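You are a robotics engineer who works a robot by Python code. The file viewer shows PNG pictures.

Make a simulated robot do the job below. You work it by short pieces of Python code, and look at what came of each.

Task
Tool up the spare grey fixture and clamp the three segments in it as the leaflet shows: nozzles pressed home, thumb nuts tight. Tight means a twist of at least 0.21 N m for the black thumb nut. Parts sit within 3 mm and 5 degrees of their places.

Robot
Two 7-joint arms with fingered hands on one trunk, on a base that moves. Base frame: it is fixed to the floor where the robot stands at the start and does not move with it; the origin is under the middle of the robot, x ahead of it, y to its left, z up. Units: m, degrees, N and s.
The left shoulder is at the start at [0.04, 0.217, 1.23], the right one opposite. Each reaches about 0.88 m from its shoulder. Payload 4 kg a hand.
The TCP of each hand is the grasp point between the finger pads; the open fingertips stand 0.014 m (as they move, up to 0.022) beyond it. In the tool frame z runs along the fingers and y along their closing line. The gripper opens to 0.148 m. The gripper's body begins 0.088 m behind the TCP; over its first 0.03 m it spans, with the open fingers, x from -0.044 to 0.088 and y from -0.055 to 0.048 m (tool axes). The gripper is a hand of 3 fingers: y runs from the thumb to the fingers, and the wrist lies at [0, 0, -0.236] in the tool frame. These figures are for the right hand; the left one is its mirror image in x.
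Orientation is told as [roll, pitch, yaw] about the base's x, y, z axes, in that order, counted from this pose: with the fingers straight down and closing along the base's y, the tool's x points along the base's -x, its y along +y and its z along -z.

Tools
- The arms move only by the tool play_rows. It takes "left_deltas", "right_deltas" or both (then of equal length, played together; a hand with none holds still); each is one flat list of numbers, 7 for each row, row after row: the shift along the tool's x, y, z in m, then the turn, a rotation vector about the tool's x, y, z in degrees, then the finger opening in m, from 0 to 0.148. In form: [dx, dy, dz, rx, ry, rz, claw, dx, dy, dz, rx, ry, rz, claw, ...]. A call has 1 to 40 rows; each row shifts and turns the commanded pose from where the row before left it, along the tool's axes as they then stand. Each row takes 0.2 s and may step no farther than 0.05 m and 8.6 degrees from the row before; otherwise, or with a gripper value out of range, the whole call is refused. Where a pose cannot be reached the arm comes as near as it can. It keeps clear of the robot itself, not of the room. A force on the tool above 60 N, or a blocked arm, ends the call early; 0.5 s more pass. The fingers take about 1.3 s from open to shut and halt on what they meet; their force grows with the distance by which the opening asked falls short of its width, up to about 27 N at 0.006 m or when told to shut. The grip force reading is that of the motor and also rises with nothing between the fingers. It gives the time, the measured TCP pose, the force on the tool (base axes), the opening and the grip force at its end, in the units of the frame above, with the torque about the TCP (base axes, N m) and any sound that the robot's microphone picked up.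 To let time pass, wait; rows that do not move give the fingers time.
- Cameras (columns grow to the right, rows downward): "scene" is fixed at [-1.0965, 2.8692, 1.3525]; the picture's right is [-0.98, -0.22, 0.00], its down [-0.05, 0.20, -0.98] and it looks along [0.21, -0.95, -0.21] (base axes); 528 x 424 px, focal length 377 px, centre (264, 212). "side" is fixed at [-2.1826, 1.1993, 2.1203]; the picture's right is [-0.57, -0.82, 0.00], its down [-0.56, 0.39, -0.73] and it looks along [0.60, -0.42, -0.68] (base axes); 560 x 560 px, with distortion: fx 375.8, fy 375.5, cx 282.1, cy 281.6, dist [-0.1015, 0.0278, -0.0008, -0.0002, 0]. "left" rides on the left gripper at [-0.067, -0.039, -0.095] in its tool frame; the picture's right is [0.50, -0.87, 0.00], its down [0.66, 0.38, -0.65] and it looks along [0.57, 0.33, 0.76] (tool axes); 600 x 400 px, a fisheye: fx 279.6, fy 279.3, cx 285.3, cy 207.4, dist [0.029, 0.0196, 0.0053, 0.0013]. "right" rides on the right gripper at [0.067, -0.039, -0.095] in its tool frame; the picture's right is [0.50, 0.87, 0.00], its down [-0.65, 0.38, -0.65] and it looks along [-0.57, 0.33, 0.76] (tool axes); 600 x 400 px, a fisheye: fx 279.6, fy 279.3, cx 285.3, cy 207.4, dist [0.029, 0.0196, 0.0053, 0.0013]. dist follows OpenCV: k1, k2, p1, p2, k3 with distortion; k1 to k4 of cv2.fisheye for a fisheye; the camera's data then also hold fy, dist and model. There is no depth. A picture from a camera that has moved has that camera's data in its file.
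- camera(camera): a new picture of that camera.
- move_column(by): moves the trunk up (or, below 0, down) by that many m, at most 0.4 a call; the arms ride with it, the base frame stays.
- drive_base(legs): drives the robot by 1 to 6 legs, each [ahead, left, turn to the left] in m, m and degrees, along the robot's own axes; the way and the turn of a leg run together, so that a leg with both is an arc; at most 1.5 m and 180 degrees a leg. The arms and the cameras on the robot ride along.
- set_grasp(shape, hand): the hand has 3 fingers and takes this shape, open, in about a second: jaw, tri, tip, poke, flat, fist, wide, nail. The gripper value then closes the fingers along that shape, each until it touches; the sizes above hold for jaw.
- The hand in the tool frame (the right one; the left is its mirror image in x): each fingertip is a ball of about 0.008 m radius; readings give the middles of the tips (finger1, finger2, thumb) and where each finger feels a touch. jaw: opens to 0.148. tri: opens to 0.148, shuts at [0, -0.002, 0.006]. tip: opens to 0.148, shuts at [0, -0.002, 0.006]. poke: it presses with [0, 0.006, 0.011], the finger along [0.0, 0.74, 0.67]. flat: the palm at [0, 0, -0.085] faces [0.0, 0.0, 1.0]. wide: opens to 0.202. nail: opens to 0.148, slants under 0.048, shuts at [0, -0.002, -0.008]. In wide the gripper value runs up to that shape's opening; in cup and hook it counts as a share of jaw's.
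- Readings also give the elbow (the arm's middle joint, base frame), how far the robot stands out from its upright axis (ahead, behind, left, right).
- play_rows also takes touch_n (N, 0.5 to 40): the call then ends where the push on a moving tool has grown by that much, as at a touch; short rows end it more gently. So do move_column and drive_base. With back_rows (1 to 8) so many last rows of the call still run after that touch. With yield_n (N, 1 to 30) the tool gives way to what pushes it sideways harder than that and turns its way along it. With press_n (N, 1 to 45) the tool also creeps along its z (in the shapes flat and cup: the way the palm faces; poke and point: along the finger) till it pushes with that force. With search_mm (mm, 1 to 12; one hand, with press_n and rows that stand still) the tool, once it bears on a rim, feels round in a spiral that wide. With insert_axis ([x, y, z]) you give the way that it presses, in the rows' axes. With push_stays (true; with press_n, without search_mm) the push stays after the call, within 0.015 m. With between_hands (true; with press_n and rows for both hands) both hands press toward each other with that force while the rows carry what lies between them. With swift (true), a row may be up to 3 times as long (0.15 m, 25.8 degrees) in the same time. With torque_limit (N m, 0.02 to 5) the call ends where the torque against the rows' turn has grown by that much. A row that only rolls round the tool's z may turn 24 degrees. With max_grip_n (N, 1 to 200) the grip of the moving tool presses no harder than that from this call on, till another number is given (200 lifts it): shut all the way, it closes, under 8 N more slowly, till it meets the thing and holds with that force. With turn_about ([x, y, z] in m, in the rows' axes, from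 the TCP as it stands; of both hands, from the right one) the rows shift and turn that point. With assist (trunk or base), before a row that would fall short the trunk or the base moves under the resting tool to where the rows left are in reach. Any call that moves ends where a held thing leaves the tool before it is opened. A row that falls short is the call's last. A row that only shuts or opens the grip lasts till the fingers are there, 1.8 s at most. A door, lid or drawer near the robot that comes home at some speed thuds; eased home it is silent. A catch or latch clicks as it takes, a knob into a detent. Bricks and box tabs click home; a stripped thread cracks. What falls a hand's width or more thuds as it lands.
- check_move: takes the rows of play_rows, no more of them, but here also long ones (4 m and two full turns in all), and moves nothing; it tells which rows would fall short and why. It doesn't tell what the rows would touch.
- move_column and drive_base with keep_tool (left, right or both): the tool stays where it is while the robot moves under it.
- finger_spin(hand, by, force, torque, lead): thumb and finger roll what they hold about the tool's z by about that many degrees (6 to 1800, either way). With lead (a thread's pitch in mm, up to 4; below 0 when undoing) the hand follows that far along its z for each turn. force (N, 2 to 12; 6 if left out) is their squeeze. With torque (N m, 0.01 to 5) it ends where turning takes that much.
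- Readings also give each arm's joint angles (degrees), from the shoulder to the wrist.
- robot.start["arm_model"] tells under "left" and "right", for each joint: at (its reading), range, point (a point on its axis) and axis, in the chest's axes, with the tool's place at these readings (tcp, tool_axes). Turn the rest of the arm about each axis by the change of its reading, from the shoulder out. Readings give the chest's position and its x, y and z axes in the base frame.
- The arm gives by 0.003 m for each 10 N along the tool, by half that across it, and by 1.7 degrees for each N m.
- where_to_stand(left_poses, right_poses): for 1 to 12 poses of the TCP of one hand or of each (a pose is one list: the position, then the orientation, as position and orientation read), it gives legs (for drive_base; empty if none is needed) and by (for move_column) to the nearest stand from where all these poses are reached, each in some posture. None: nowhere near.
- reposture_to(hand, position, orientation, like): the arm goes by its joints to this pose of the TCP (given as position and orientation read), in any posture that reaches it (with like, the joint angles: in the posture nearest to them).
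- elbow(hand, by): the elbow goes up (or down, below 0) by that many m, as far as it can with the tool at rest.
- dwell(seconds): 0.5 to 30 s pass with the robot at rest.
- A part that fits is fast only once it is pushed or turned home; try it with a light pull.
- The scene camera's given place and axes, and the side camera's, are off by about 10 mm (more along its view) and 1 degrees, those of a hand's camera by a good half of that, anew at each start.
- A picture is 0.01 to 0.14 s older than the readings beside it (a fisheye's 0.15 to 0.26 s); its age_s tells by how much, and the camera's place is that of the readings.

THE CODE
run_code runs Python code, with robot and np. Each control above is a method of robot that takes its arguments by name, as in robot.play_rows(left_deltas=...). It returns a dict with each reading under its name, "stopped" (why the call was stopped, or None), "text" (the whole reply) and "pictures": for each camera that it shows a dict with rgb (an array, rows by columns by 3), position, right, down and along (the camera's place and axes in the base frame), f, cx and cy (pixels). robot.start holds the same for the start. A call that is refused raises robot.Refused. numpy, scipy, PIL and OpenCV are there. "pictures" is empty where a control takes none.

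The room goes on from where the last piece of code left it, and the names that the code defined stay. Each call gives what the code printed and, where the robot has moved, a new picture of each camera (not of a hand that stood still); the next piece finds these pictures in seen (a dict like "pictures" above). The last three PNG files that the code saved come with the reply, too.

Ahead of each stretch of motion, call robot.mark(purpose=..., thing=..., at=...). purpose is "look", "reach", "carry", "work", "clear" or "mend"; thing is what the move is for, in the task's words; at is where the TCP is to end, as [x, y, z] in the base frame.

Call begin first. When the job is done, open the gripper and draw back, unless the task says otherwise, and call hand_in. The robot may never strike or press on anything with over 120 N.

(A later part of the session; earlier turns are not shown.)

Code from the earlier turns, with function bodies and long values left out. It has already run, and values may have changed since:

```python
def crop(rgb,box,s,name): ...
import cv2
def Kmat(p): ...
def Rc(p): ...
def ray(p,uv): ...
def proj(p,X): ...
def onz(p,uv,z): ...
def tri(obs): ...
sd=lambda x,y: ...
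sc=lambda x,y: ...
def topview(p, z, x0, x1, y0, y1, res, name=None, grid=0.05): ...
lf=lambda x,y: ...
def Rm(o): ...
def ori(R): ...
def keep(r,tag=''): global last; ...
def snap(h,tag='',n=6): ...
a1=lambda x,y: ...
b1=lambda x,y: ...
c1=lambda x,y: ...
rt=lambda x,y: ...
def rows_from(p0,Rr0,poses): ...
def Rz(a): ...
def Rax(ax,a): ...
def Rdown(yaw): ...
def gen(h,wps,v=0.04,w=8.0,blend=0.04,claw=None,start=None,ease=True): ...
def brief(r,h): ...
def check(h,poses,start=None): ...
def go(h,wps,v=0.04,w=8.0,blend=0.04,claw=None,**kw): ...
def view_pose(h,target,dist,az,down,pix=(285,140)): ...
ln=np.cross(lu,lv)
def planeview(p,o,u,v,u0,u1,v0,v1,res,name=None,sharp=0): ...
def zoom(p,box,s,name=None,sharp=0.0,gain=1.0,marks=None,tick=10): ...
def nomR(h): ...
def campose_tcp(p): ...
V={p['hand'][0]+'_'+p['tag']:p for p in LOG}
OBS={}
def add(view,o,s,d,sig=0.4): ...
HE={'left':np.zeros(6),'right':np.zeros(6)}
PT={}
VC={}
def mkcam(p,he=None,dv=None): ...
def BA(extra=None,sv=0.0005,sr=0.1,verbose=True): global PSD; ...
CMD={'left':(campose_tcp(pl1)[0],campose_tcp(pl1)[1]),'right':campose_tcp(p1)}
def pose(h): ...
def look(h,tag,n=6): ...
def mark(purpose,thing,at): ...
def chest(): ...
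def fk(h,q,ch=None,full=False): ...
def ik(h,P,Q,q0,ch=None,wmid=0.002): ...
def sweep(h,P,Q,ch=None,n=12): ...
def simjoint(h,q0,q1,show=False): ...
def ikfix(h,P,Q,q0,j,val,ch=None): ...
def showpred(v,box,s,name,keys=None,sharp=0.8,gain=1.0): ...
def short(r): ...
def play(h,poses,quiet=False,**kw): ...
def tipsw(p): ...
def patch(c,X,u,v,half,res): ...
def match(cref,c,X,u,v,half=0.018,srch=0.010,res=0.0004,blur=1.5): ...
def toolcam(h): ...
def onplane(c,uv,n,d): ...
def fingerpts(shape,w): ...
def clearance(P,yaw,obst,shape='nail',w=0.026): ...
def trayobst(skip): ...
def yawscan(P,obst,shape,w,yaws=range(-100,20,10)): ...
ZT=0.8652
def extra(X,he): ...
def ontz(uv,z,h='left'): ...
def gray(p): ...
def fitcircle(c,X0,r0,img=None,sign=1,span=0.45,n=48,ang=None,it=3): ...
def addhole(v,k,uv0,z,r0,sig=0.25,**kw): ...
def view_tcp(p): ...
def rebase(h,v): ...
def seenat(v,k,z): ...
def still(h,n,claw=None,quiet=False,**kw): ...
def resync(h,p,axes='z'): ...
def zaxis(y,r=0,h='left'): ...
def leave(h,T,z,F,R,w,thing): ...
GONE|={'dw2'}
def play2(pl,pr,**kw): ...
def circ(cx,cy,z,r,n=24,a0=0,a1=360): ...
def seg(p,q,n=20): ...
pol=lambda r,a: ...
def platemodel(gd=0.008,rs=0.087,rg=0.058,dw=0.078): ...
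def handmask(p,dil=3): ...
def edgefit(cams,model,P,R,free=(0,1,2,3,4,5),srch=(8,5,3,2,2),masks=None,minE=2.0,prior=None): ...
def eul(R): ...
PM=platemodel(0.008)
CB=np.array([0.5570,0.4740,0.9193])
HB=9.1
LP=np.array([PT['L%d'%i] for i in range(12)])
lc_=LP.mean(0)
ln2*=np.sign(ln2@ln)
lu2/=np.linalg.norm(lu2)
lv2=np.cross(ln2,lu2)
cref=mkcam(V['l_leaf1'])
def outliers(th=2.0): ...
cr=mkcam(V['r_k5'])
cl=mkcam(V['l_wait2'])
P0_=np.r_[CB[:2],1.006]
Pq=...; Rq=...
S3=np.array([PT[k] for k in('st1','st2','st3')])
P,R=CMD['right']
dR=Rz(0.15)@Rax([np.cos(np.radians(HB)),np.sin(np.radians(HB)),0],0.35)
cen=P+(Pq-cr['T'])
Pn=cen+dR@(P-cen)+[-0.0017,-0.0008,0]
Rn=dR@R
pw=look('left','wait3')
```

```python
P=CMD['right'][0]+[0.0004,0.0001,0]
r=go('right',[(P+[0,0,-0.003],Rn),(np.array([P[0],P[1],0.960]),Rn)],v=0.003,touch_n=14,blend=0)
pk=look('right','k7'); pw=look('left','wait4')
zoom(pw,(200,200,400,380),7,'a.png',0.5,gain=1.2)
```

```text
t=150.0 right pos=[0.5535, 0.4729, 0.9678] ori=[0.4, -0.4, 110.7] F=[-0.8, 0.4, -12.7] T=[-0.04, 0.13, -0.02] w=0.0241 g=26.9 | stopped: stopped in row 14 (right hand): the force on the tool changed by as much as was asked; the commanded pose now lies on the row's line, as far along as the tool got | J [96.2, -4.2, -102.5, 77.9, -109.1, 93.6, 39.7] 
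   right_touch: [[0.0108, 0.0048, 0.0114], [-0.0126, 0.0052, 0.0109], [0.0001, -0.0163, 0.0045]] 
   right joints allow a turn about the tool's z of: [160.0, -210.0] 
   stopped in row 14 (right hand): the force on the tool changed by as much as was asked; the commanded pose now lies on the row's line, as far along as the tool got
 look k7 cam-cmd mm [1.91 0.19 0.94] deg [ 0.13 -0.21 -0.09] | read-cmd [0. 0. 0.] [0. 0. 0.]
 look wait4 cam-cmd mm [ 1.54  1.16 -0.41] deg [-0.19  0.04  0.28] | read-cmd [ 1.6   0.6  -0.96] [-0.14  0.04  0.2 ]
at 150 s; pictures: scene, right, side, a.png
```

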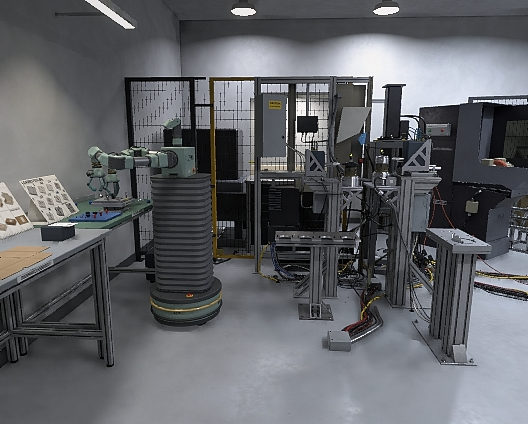

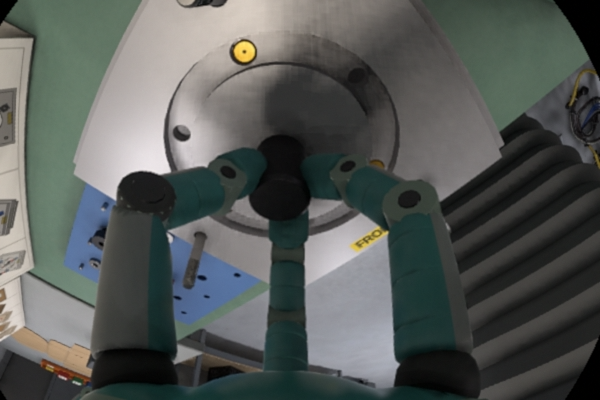

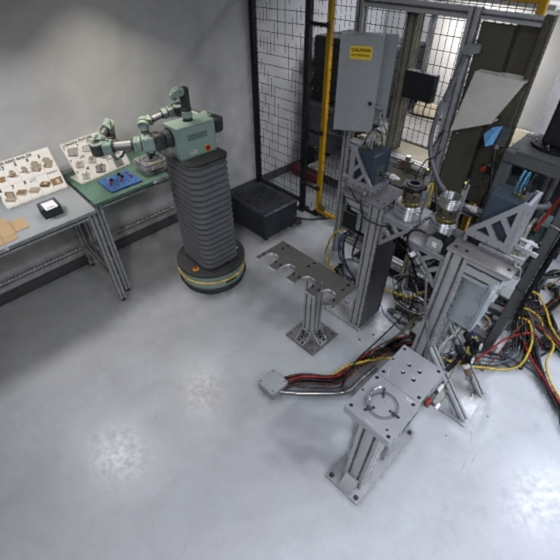

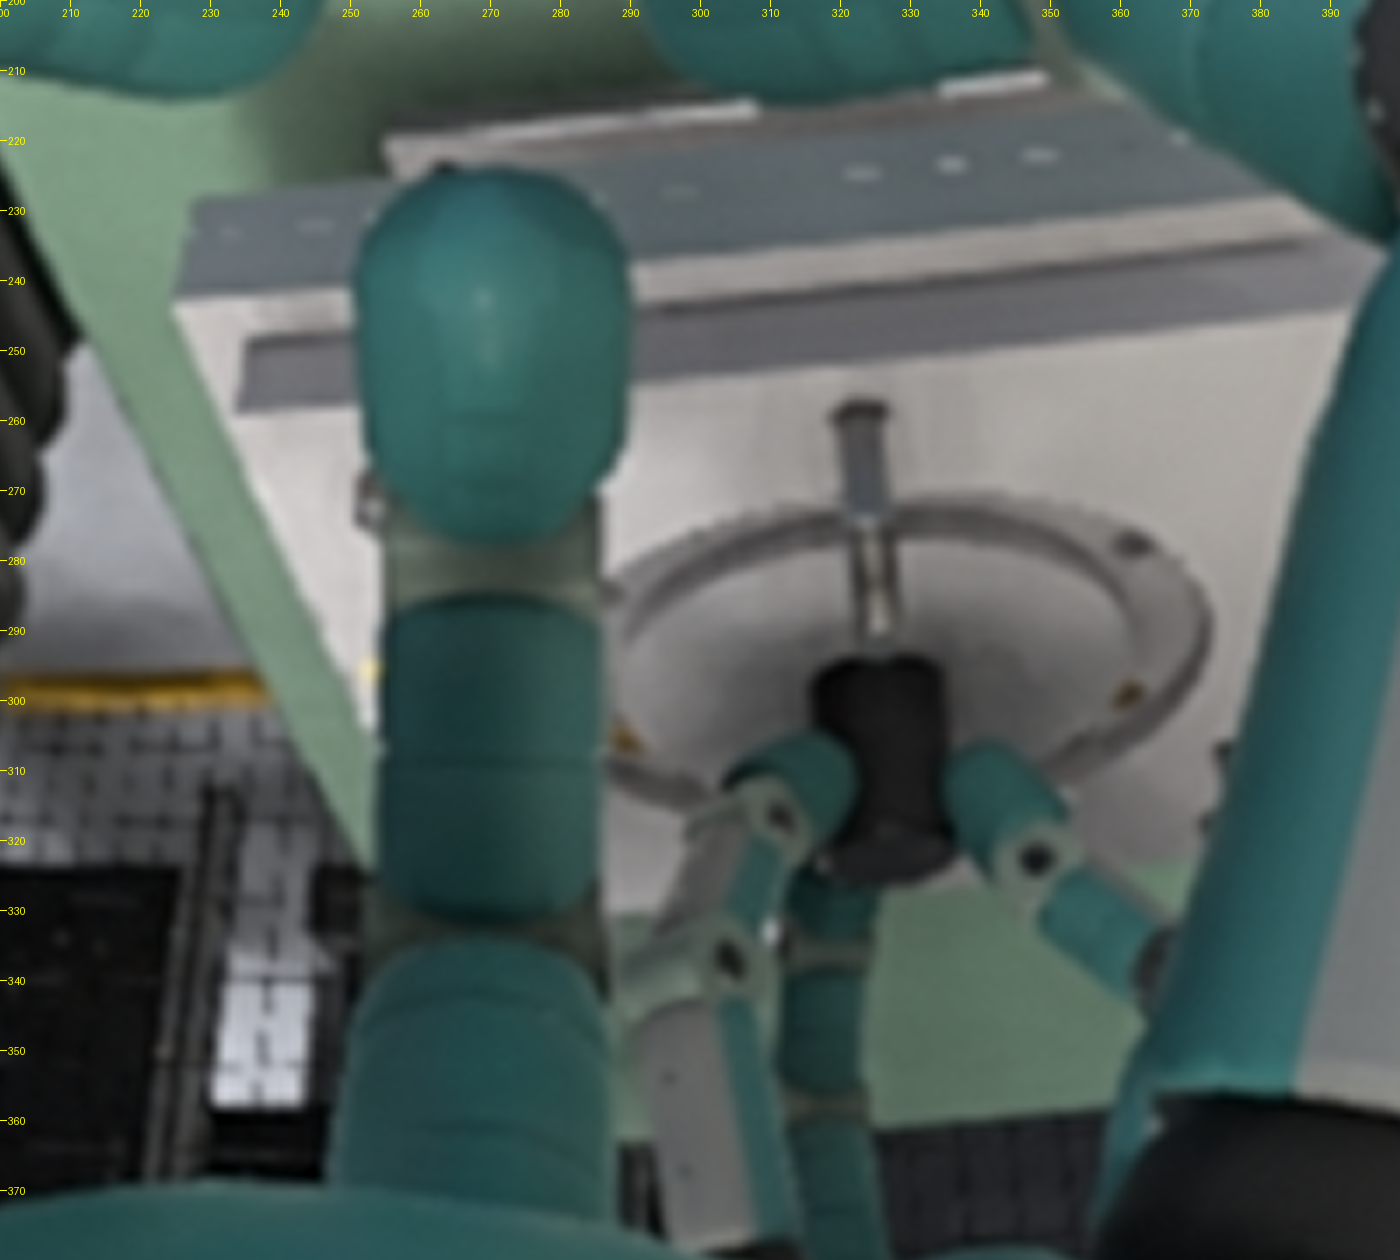

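```python
CMD['right']=(np.array([P[0],P[1],0.968]),Rn)
r=play('right',[(np.array([P[0],P[1],z]),Rn,0.0) for z in(0.9655,0.963,0.9605,0.958,0.958,0.958)])
pk=look('right','k8'); pk['cmd']=None; pw=look('left','wait5')
cl=mkcam(pw,dv=VC['l_wait2']); cl['position']=mkcam(V['l_wait2'])['position']; 
cl={**mkcam(V['l_wait2']),'f32':pw['f32'],'rgb':pw['rgb']}
Pq,Rq,q=edgefit([cl],PM,np.r_[CB[:2],0.9353],Rz(HB),masks=[handmask(cl)],srch=(3,2,2),free=(2,)); print(Pq,eul(Rq),q)
cr=mkcam(pk); Pq,Rq,q=edgefit([cr],PM,np.r_[CB[:2],0.9353],Rz(HB),masks=[handmask(cr)],srch=(5,3,2,2)); print(Pq,eul(Rq),q)
zoom(pw,(200,200,400,380),7,'a.png',0.5,gain=1.2,marks=np.r_[proj(cl,PM[0]@Rz(HB).T+np.r_[CB[:2],0.9353]),proj(cl,seg((.1,.1,-.016),(-.1,.1,-.016))[0]@Rz(HB).T+np.r_[CB[:2],0.9353])])
```

```text
t=151.4 right pos=[0.5531, 0.4728, 0.9675] ori=[0.0, -0.5, 110.6] F=[0.8, -1.7, 8.0] T=[-0.1, 0.18, -0.02] w=0.0242 g=27.0 | stopped: None | J [96.0, -4.2, -102.5, 77.6, -109.2, 93.4, 39.7] 
   right_mean force: [0.67, -1.12, 6.86] 
   right_touch: [[0.011, 0.0048, 0.011], [-0.0111, 0.0051, 0.0111], [0.0006, -0.0173, 0.0038]] 
   right joints allow a turn about the tool's z of: [160.0, -210.0]
 look k8 cam-cmd mm [0.81 0.37 8.15] deg [0.19 0.12 0.05] | read-cmd [-2.66  0.83  9.5 ] [0.12 0.12 0.1 ]
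 look wait5 cam-cmd mm [0.01 1.16 0.21] deg [-0.13 -0.04  0.31] | read-cmd [-0.3   0.7  -1.26] [-0.09 -0.05  0.2 ]
[0.557  0.474  0.9356] [0.  0.  9.1] (78, 154, 0.58)
[0.5561 0.4737 0.9348] [0.21 0.13 8.97] (126, 168, 0.29)
at 151 s; pictures: scene, side, a.png
```

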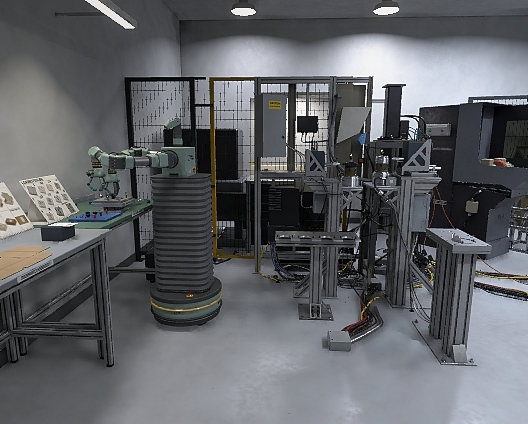

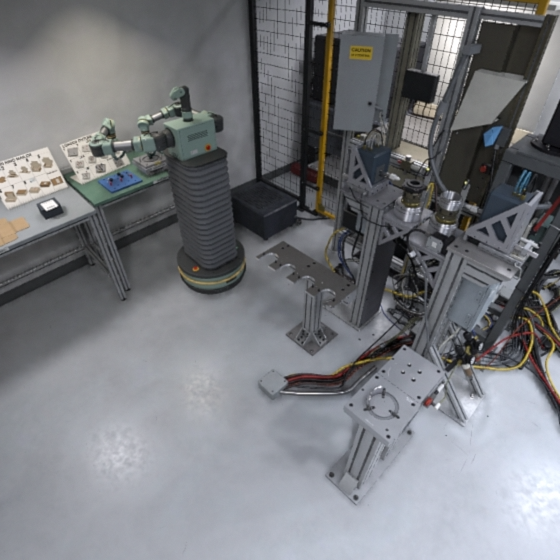

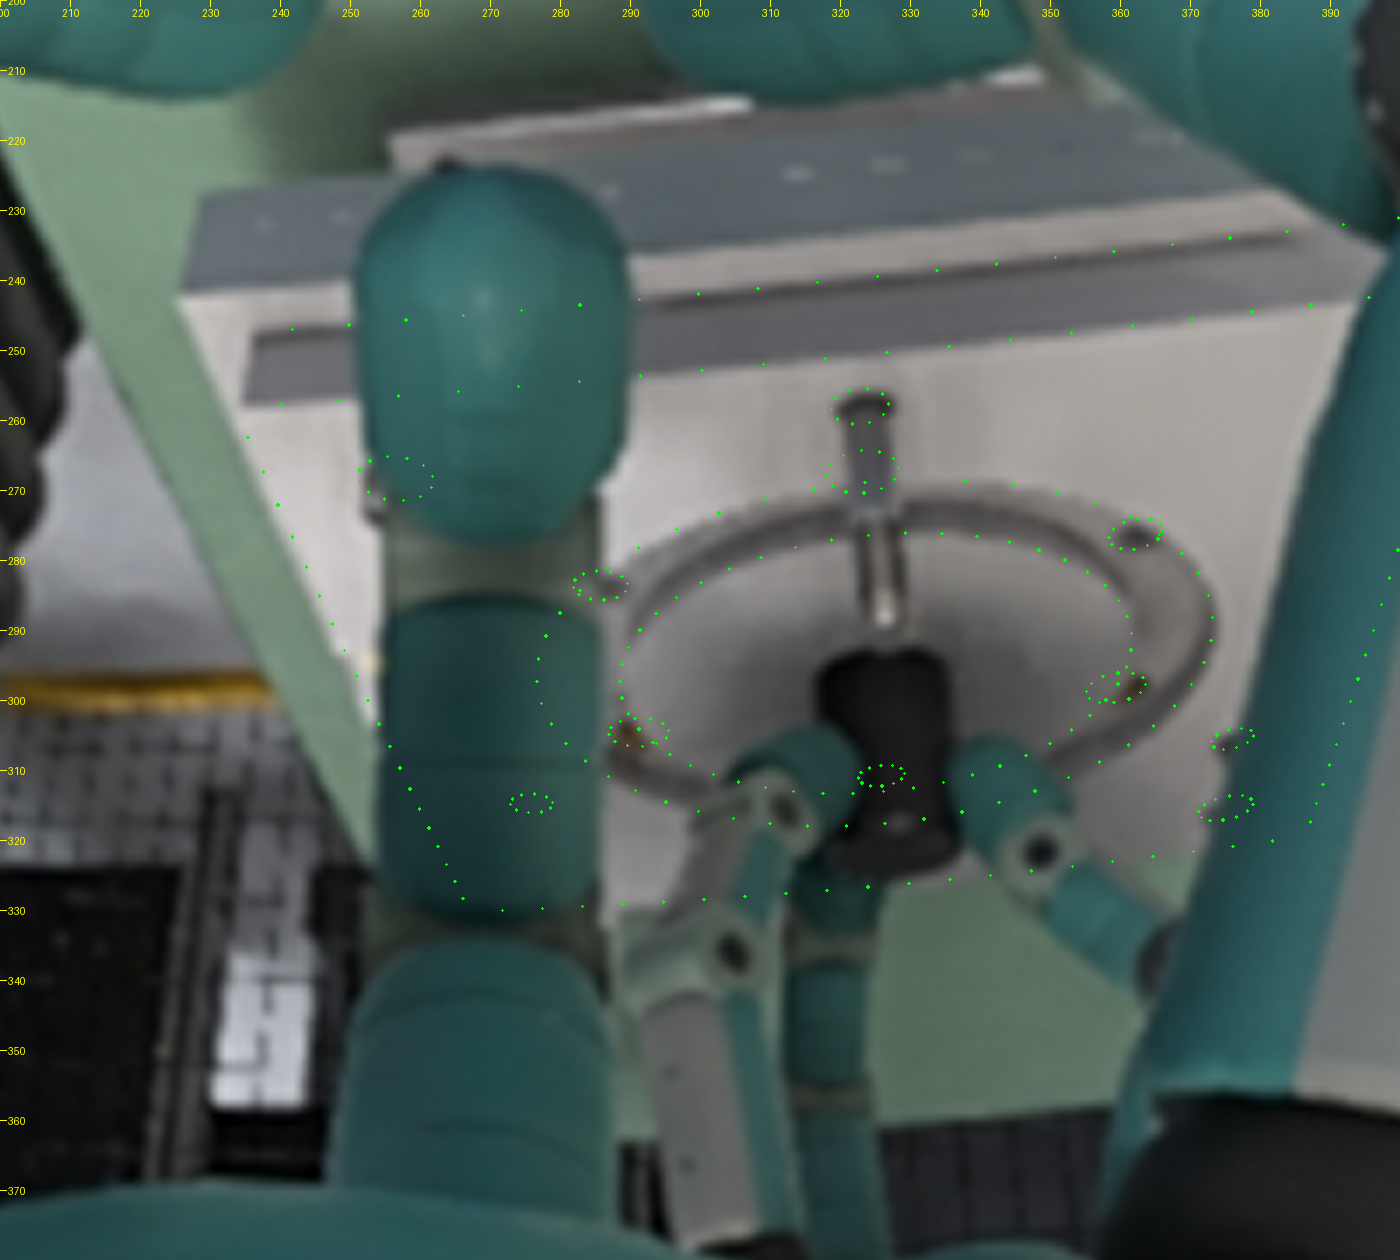

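```python
CP=np.array([0.5568,0.4740,0.9353]); ZG=CP[2]-0.008
def fx(r,a,z=0): return np.array([CP[0]+r*np.cos(np.radians(a+HB)),CP[1]+r*np.sin(np.radians(a+HB)),CP[2]+z])
for k,a in(('gA',30),('gB',150),('gC',270)): PT[k]=fx(0.058,a,-0.008)
fixobst={k:(PT[k],0.004) for k in('st1','st2','st3')}; fixobst['kn']=(CP+[0,0,0.0375],0.0136)
for k in('gA','gB','gC'): print(k,end=' '); yawscan((*PT[k][:2],0.944),fixobst,'nail',0.022,range(100,170,10))
for k in('rd1','rd2','rd3'): print(k,PT[k],end=' '); yawscan((*PT[k][:2],0.882),trayobst(k),'nail',0.022,range(100,170,10))
mark('clear','spare grey fixture plate',(P[0],P[1],1.02))
play('right',[(np.array([P[0],P[1],0.964]),Rn,0.02),(np.array([P[0],P[1],0.965]),Rn,0.05)],quiet=True)
b=PT['rd1']; Rg=Rdown(128)
pr=gen('right',[((P[0],P[1],1.02),Rn,0.05),((0.56,0.30,1.03),Rdown(75),0.04),((0.555,0.205,0.99),Rdown(45),0.03)],v=0.035,blend=[0.025,0.06])
pl=gen('left',[((b[0],b[1]+0.01,0.98),Rg),((b[0],b[1],0.917),Rg)],v=0.012,blend=0.03,claw=0.022)
mark('reach','red pin',(b[0],b[1],0.882))
play2(pl,pr)
pb=look('left','r1a'); ps1=look('right','s1a'); resync('right',ps1)
showpred('l_r1a',(0,0,600,400),2.5,'a.png')
zoom(ps1,(150,40,450,280),5,'b.png',0.5,gain=1.3)
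```

```text
gA 100:7 110:7 120:10 130:16 140:9 150:7 160:6
gB 100:7 110:7 120:10 130:16 140:9 150:7 160:6
gC 100:7 110:7 120:10 130:16 140:9 150:7 160:6
rd1 [0.4855 0.6647 0.8903] 100:12 110:13 120:16 130:14 140:13 150:14 160:17
rd2 [0.473  0.7436 0.8904] 100:16 110:19 120:21 130:18 140:17 150:19 160:14
rd3 [0.4606 0.8224 0.8901] 100:16 110:19 120:22 130:22 140:24 150:25 160:19
t=156.1 left pos=[0.4861, 0.6646, 0.9165] ori=[0.2, 0.1, 128.4] F=[0.5, -0.5, 0.2] T=[0.01, 0.02, 0.0] w=0.0236 g=0.0 | stopped: None | J [70.8, 58.6, -77.6, 113.0, -135.9, 109.3, 48.6] 
   left joints allow a turn about the tool's z of: [230.0, -140.0] 
   right joints allow a turn about the tool's z of: [100.0, -270.0]
t=156.1 right pos=[0.5535, 0.2055, 0.9888] ori=[0.1, -0.2, 45.1] F=[-0.2, 0.2, -0.1] T=[0.02, 0.02, -0.03] w=0.0291 g=0.0 | stopped: None | J [97.8, 38.2, -100.1, 115.4, -117.3, 98.9, 98.9] 
   left joints allow a turn about the tool's z of: [230.0, -140.0] 
   right joints allow a turn about the tool's z of: [100.0, -270.0]
 look r1a cam-cmd mm [-0.41 -0.15 -0.36] deg [-0.34  0.07  0.4 ] | read-cmd [ 0.56 -0.06 -0.5 ] [-0.2  0.1  0.4]
 look s1a cam-cmd mm [-1.29  0.55 -2.53] deg [0.21 0.01 0.13] | read-cmd [-1.5  0.5 -1.2] [ 0.21 -0.07  0.1 ]
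at 156 s; pictures: scene, right, left, side, a.png, b.png
```

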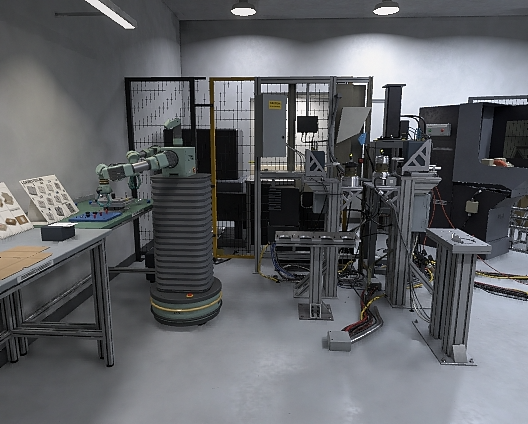

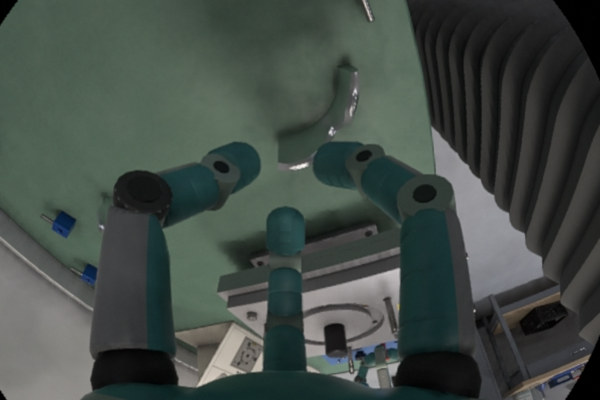

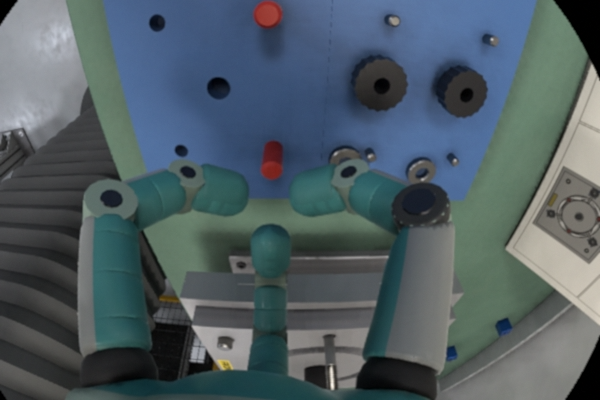

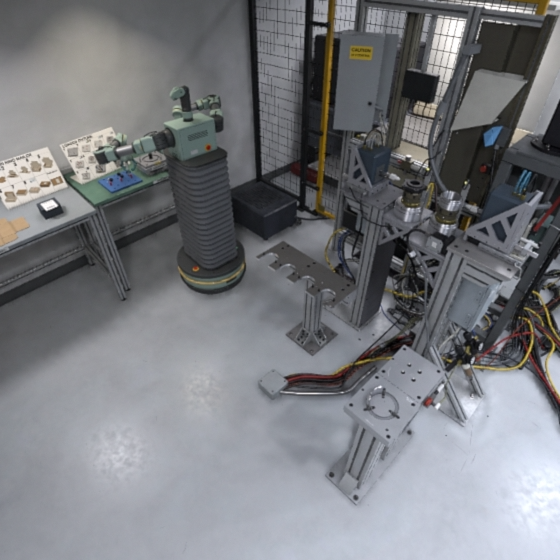

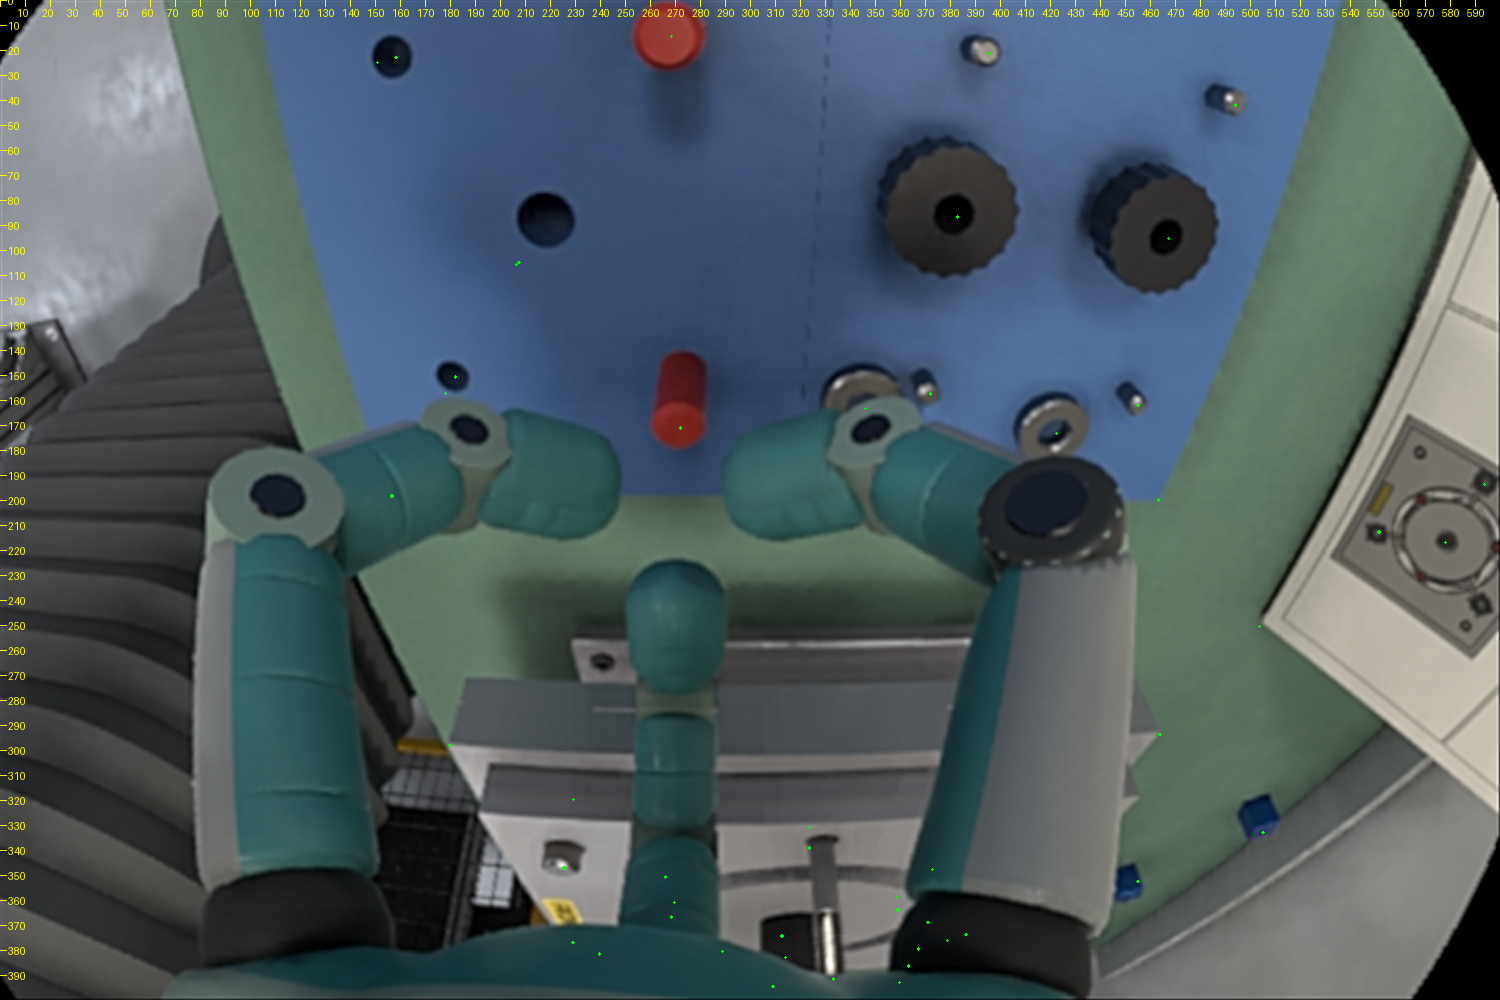

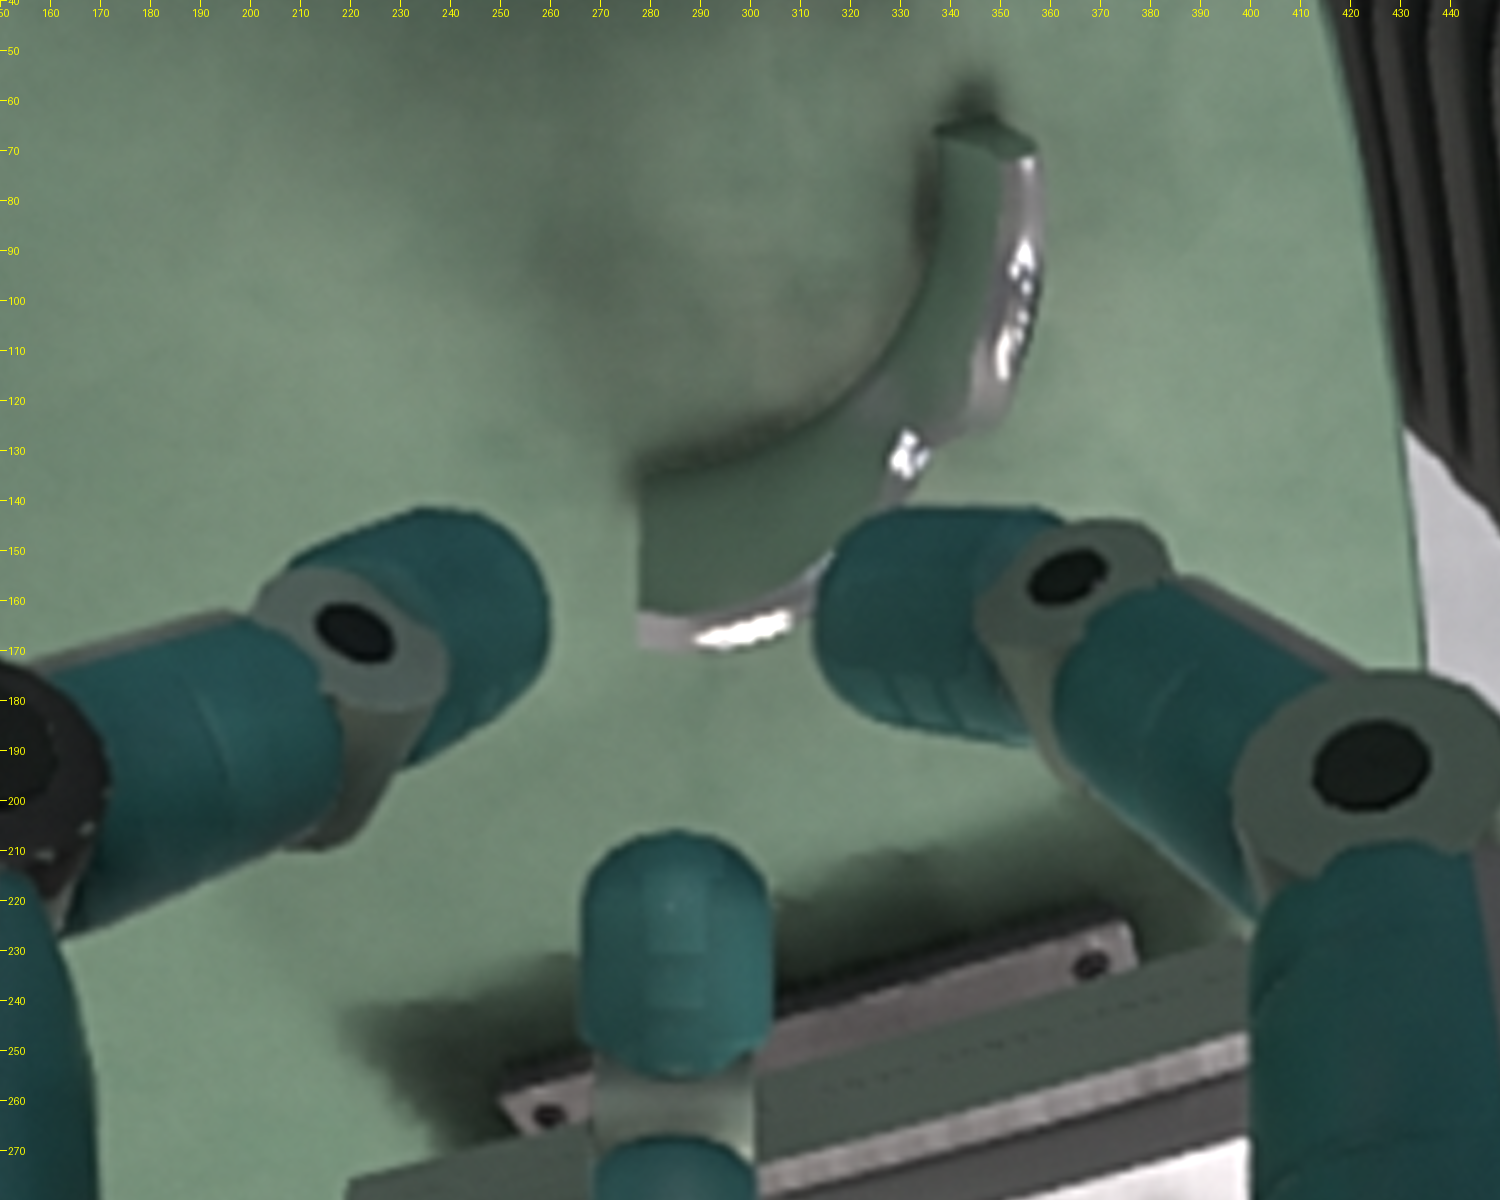

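```python
add('l_r1a',(0,0),2.5,dict(rd1=(678,426),rd2=(667,35),nu1=(954,215),nu2=(1166,237),pg4=(987,52),pg5=(1234,103),pg1=(928,393),pg2=(1137,404),wa2=(1053,432),pNL=(449,745),pFL=(1159,733),tFR=(1158,499),dt1=(562,865),nz3=(1262,832),LBR=(1261,624)),0.5)
for k,uv in(('th1',(181,150.5)),('th2',(156.8,22.6))): addhole('l_r1a',k,uv,ZT,0.0045)
def prune(keepv):
    for key in [k for k in OBS if k[0] in keepv]: OBS.pop(key)
BA(extra,sv=0.0006,verbose=False)
c=rebase('left','l_r1a'); b=seenat('l_r1a','rd1',0.8903); print(b,PT['rd1'],c['T'])
def pickpin(b,z,Rg,grip=14):
    go('left',[((b[0],b[1],z),Rg)],v=0.012,quiet=True)
    r=still('left',1,claw=0.0,max_grip_n=grip)
    assert 0.004<r['left_gripper_width']<0.014
def carrypin(H,Rg,Rp,zh,via,ztop=1.022):
    P=CMD['left'][0]
    ps=[(P+[0,0,dz],Rg,0.0) for dz in(0.004,0.011,0.022)]
    ps+=gen('left',[((P[0],P[1],0.975),Rg),((via[0],via[1],ztop),Rg),((H[0],H[1],ztop),Rp),((H[0],H[1],zh),Rp)],v=0.04,blend=[0.03,0.03,0.016],start=ps[-1][:2])
    return play('left',ps)
pickpin(b,0.8825,Rg); GONE.add('rd1')
H=PT['gC'].copy(); Rp=Rdown(129)
mark('carry','red pin',(H[0],H[1],0.945))
carrypin(H,Rg,Rp,0.976,(0.50,0.62))
pb=look('left','r1b')
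showpred('l_r1b',(0,0,600,400),2.5,'a.png')
zoom(pb,(210,120,330,240),9,'b.png',0.5,gain=1.3)
```

```text
l_r1a th1 [180.88 150.51] d=8.8 mm e=0.03 moved 0.1 px
l_r1a th2 [156.66  22.65] d=9.1 mm e=0.03 moved 0.2 px
[0.4855 0.665  0.8903] [0.4855 0.6647 0.8902] [0.4861 0.6644 0.9167]
t=158.6 left pos=[0.484, 0.6646, 0.882] ori=[0.2, 0.1, 128.4] F=[0.0, 0.0, 0.0] T=[0.02, 0.01, 0.0] w=0.0089 g=10.0 | stopped: None | J [66.4, 57.9, -78.0, 111.5, -137.5, 105.0, 50.0] 
   left_mean force: [-0.05, 0.1, 0.04] 
   left_touch: [[-0.005, 0.0025, -0.008], [0.0055, 0.0032, -0.008], [-0.0005, -0.0061, -0.0081]] 
   left joints allow a turn about the tool's z of: [240.0, -140.0]
t=162.8 left pos=[0.566, 0.4162, 0.9745] ori=[0.2, 0.2, 129.4] F=[0.1, -0.9, -0.8] T=[0.03, -0.02, -0.01] w=0.0091 g=13.9 | stopped: None | J [81.2, 20.1, -79.5, 98.6, -139.2, 121.6, 66.9] 
   left_touch: [[-0.0055, 0.0032, -0.0073], [0.0045, 0.0023, -0.0073], [0.0004, -0.0062, -0.0074]] 
   left joints allow a turn about the tool's z of: [250.0, -120.0]
 look r1b cam-cmd mm [ 0.84  0.68 -0.88] deg [-0.28 -0.2   0.4 ] | read-cmd [ 0.03 -0.53 -1.5 ] [-0.28  0.03  0.4 ]
at 163 s; pictures: scene, left, side, a.png, b.png
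```

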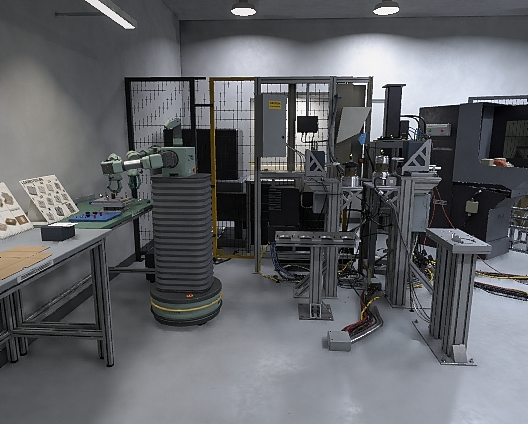

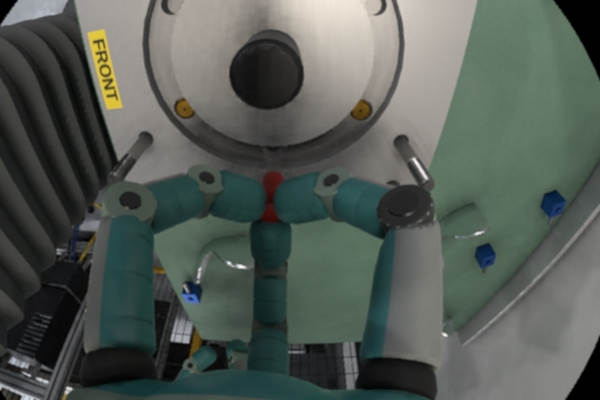

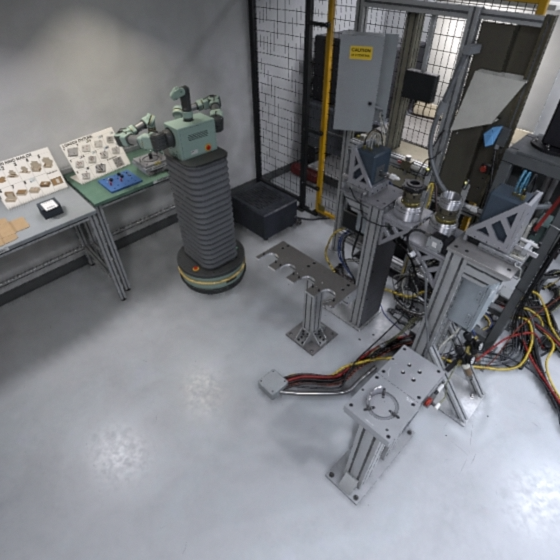

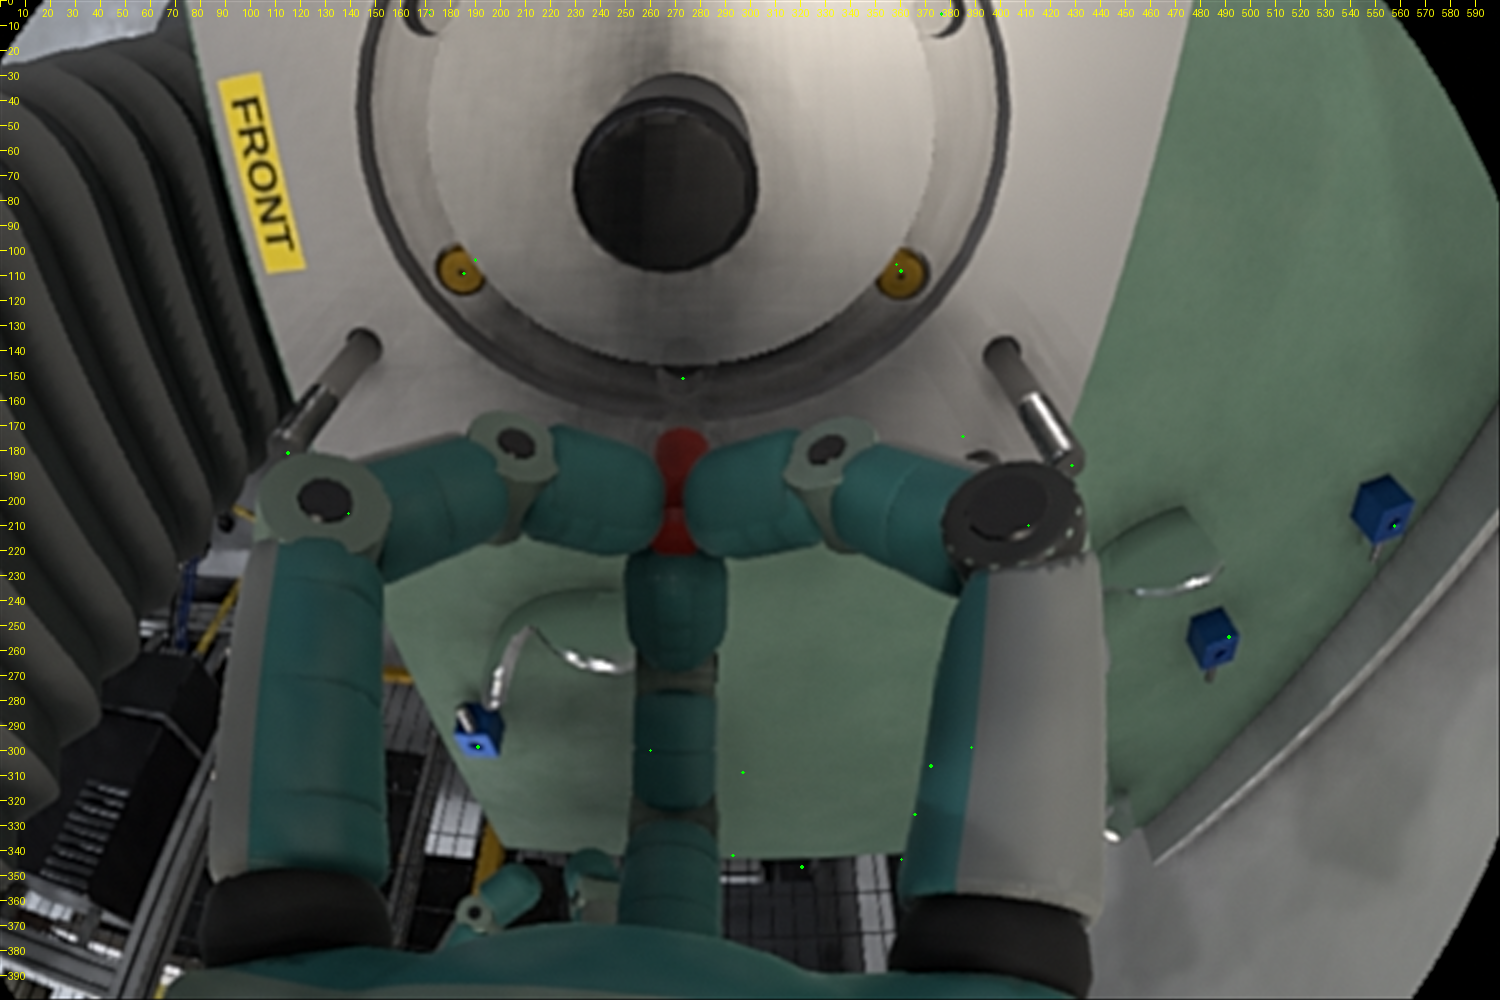

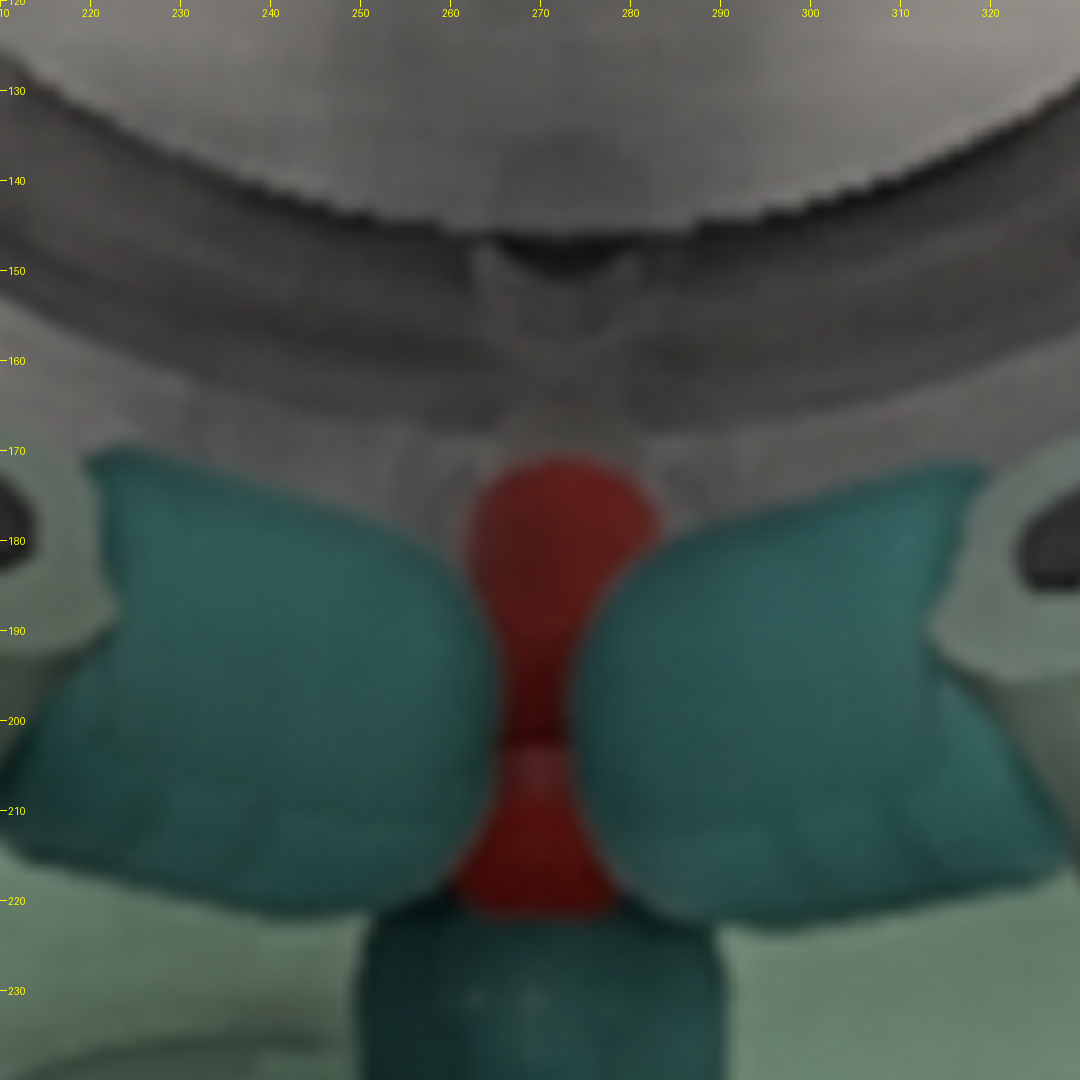

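```python
def platefit(v,name=None):
    c=mkcam(V[v]); m=handmask(c); s=c['f32']; m|=cv2.dilate(((s[...,0]>1.8*s[...,1])).astype(np.uint8),np.ones((5,5)))>0
    Pq,Rq,q=edgefit([c],PM,CP,Rz(HB),masks=[m],srch=(4,2,2),free=(0,1,2,5)); print('plate',Pq,eul(Rq),q,'off',np.round((Pq-CP)*1000,2))
    if name: zoom(V[v],(60,0,500,260),3.3,name,0.5,gain=1.4,marks=proj(c,PM[0]@Rq.T+Pq))
    return c,Pq,Rq
def inplate(Pq,Rq,r,a,z): return Pq+Rq@np.r_[pol(r,a),z]
add('l_r1b',(0,0),2.5,dict(bt3=(461,273),bt2=(901,277),st2=(1071,463),nz1=(477,746),nz2=(1220,655),nz3=(1395,526)),0.5)
PT.pop('nz2',None); OBS[('r_park','nz2')]=(np.array([60+471/3.5,852/3.5]),0.4)
for key in[('r_k4','nz2')]: print(key in OBS)
BA(extra,sv=0.0006,verbose=False); print(PT['nz2'],PT['nz3'])
c,Pq,Rq=platefit('l_r1b','a.png')
H=inplate(Pq,Rq,0.058,270,-0.008); print(H,proj(c,H),c['T'])
print(zaxis(170.7,0.0057),zaxis(213.5),proj(toolcam('left'),[0,0,0.0185]))
zoom(pb,(245,135,300,190),18,'b.png',0.5,gain=2.2,marks=proj(c,circ(H[0],H[1],H[2],0.0051,12)[0]))
```

```text
True
[0.8981 0.2753 0.8735] [0.9472 0.388  0.8751]
plate [0.5562 0.4744 0.9354] [0.   0.   9.08] (98, 157, 0.45) off [-0.63  0.39  0.14]
[0.5653 0.4171 0.9274] [271.8697 150.9671] [0.5664 0.4167 0.9751]
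0.018741743708298744 -0.0074863138008767465 [271.4542 179.9601]
at 163 s; pictures: a.png, b.png
```

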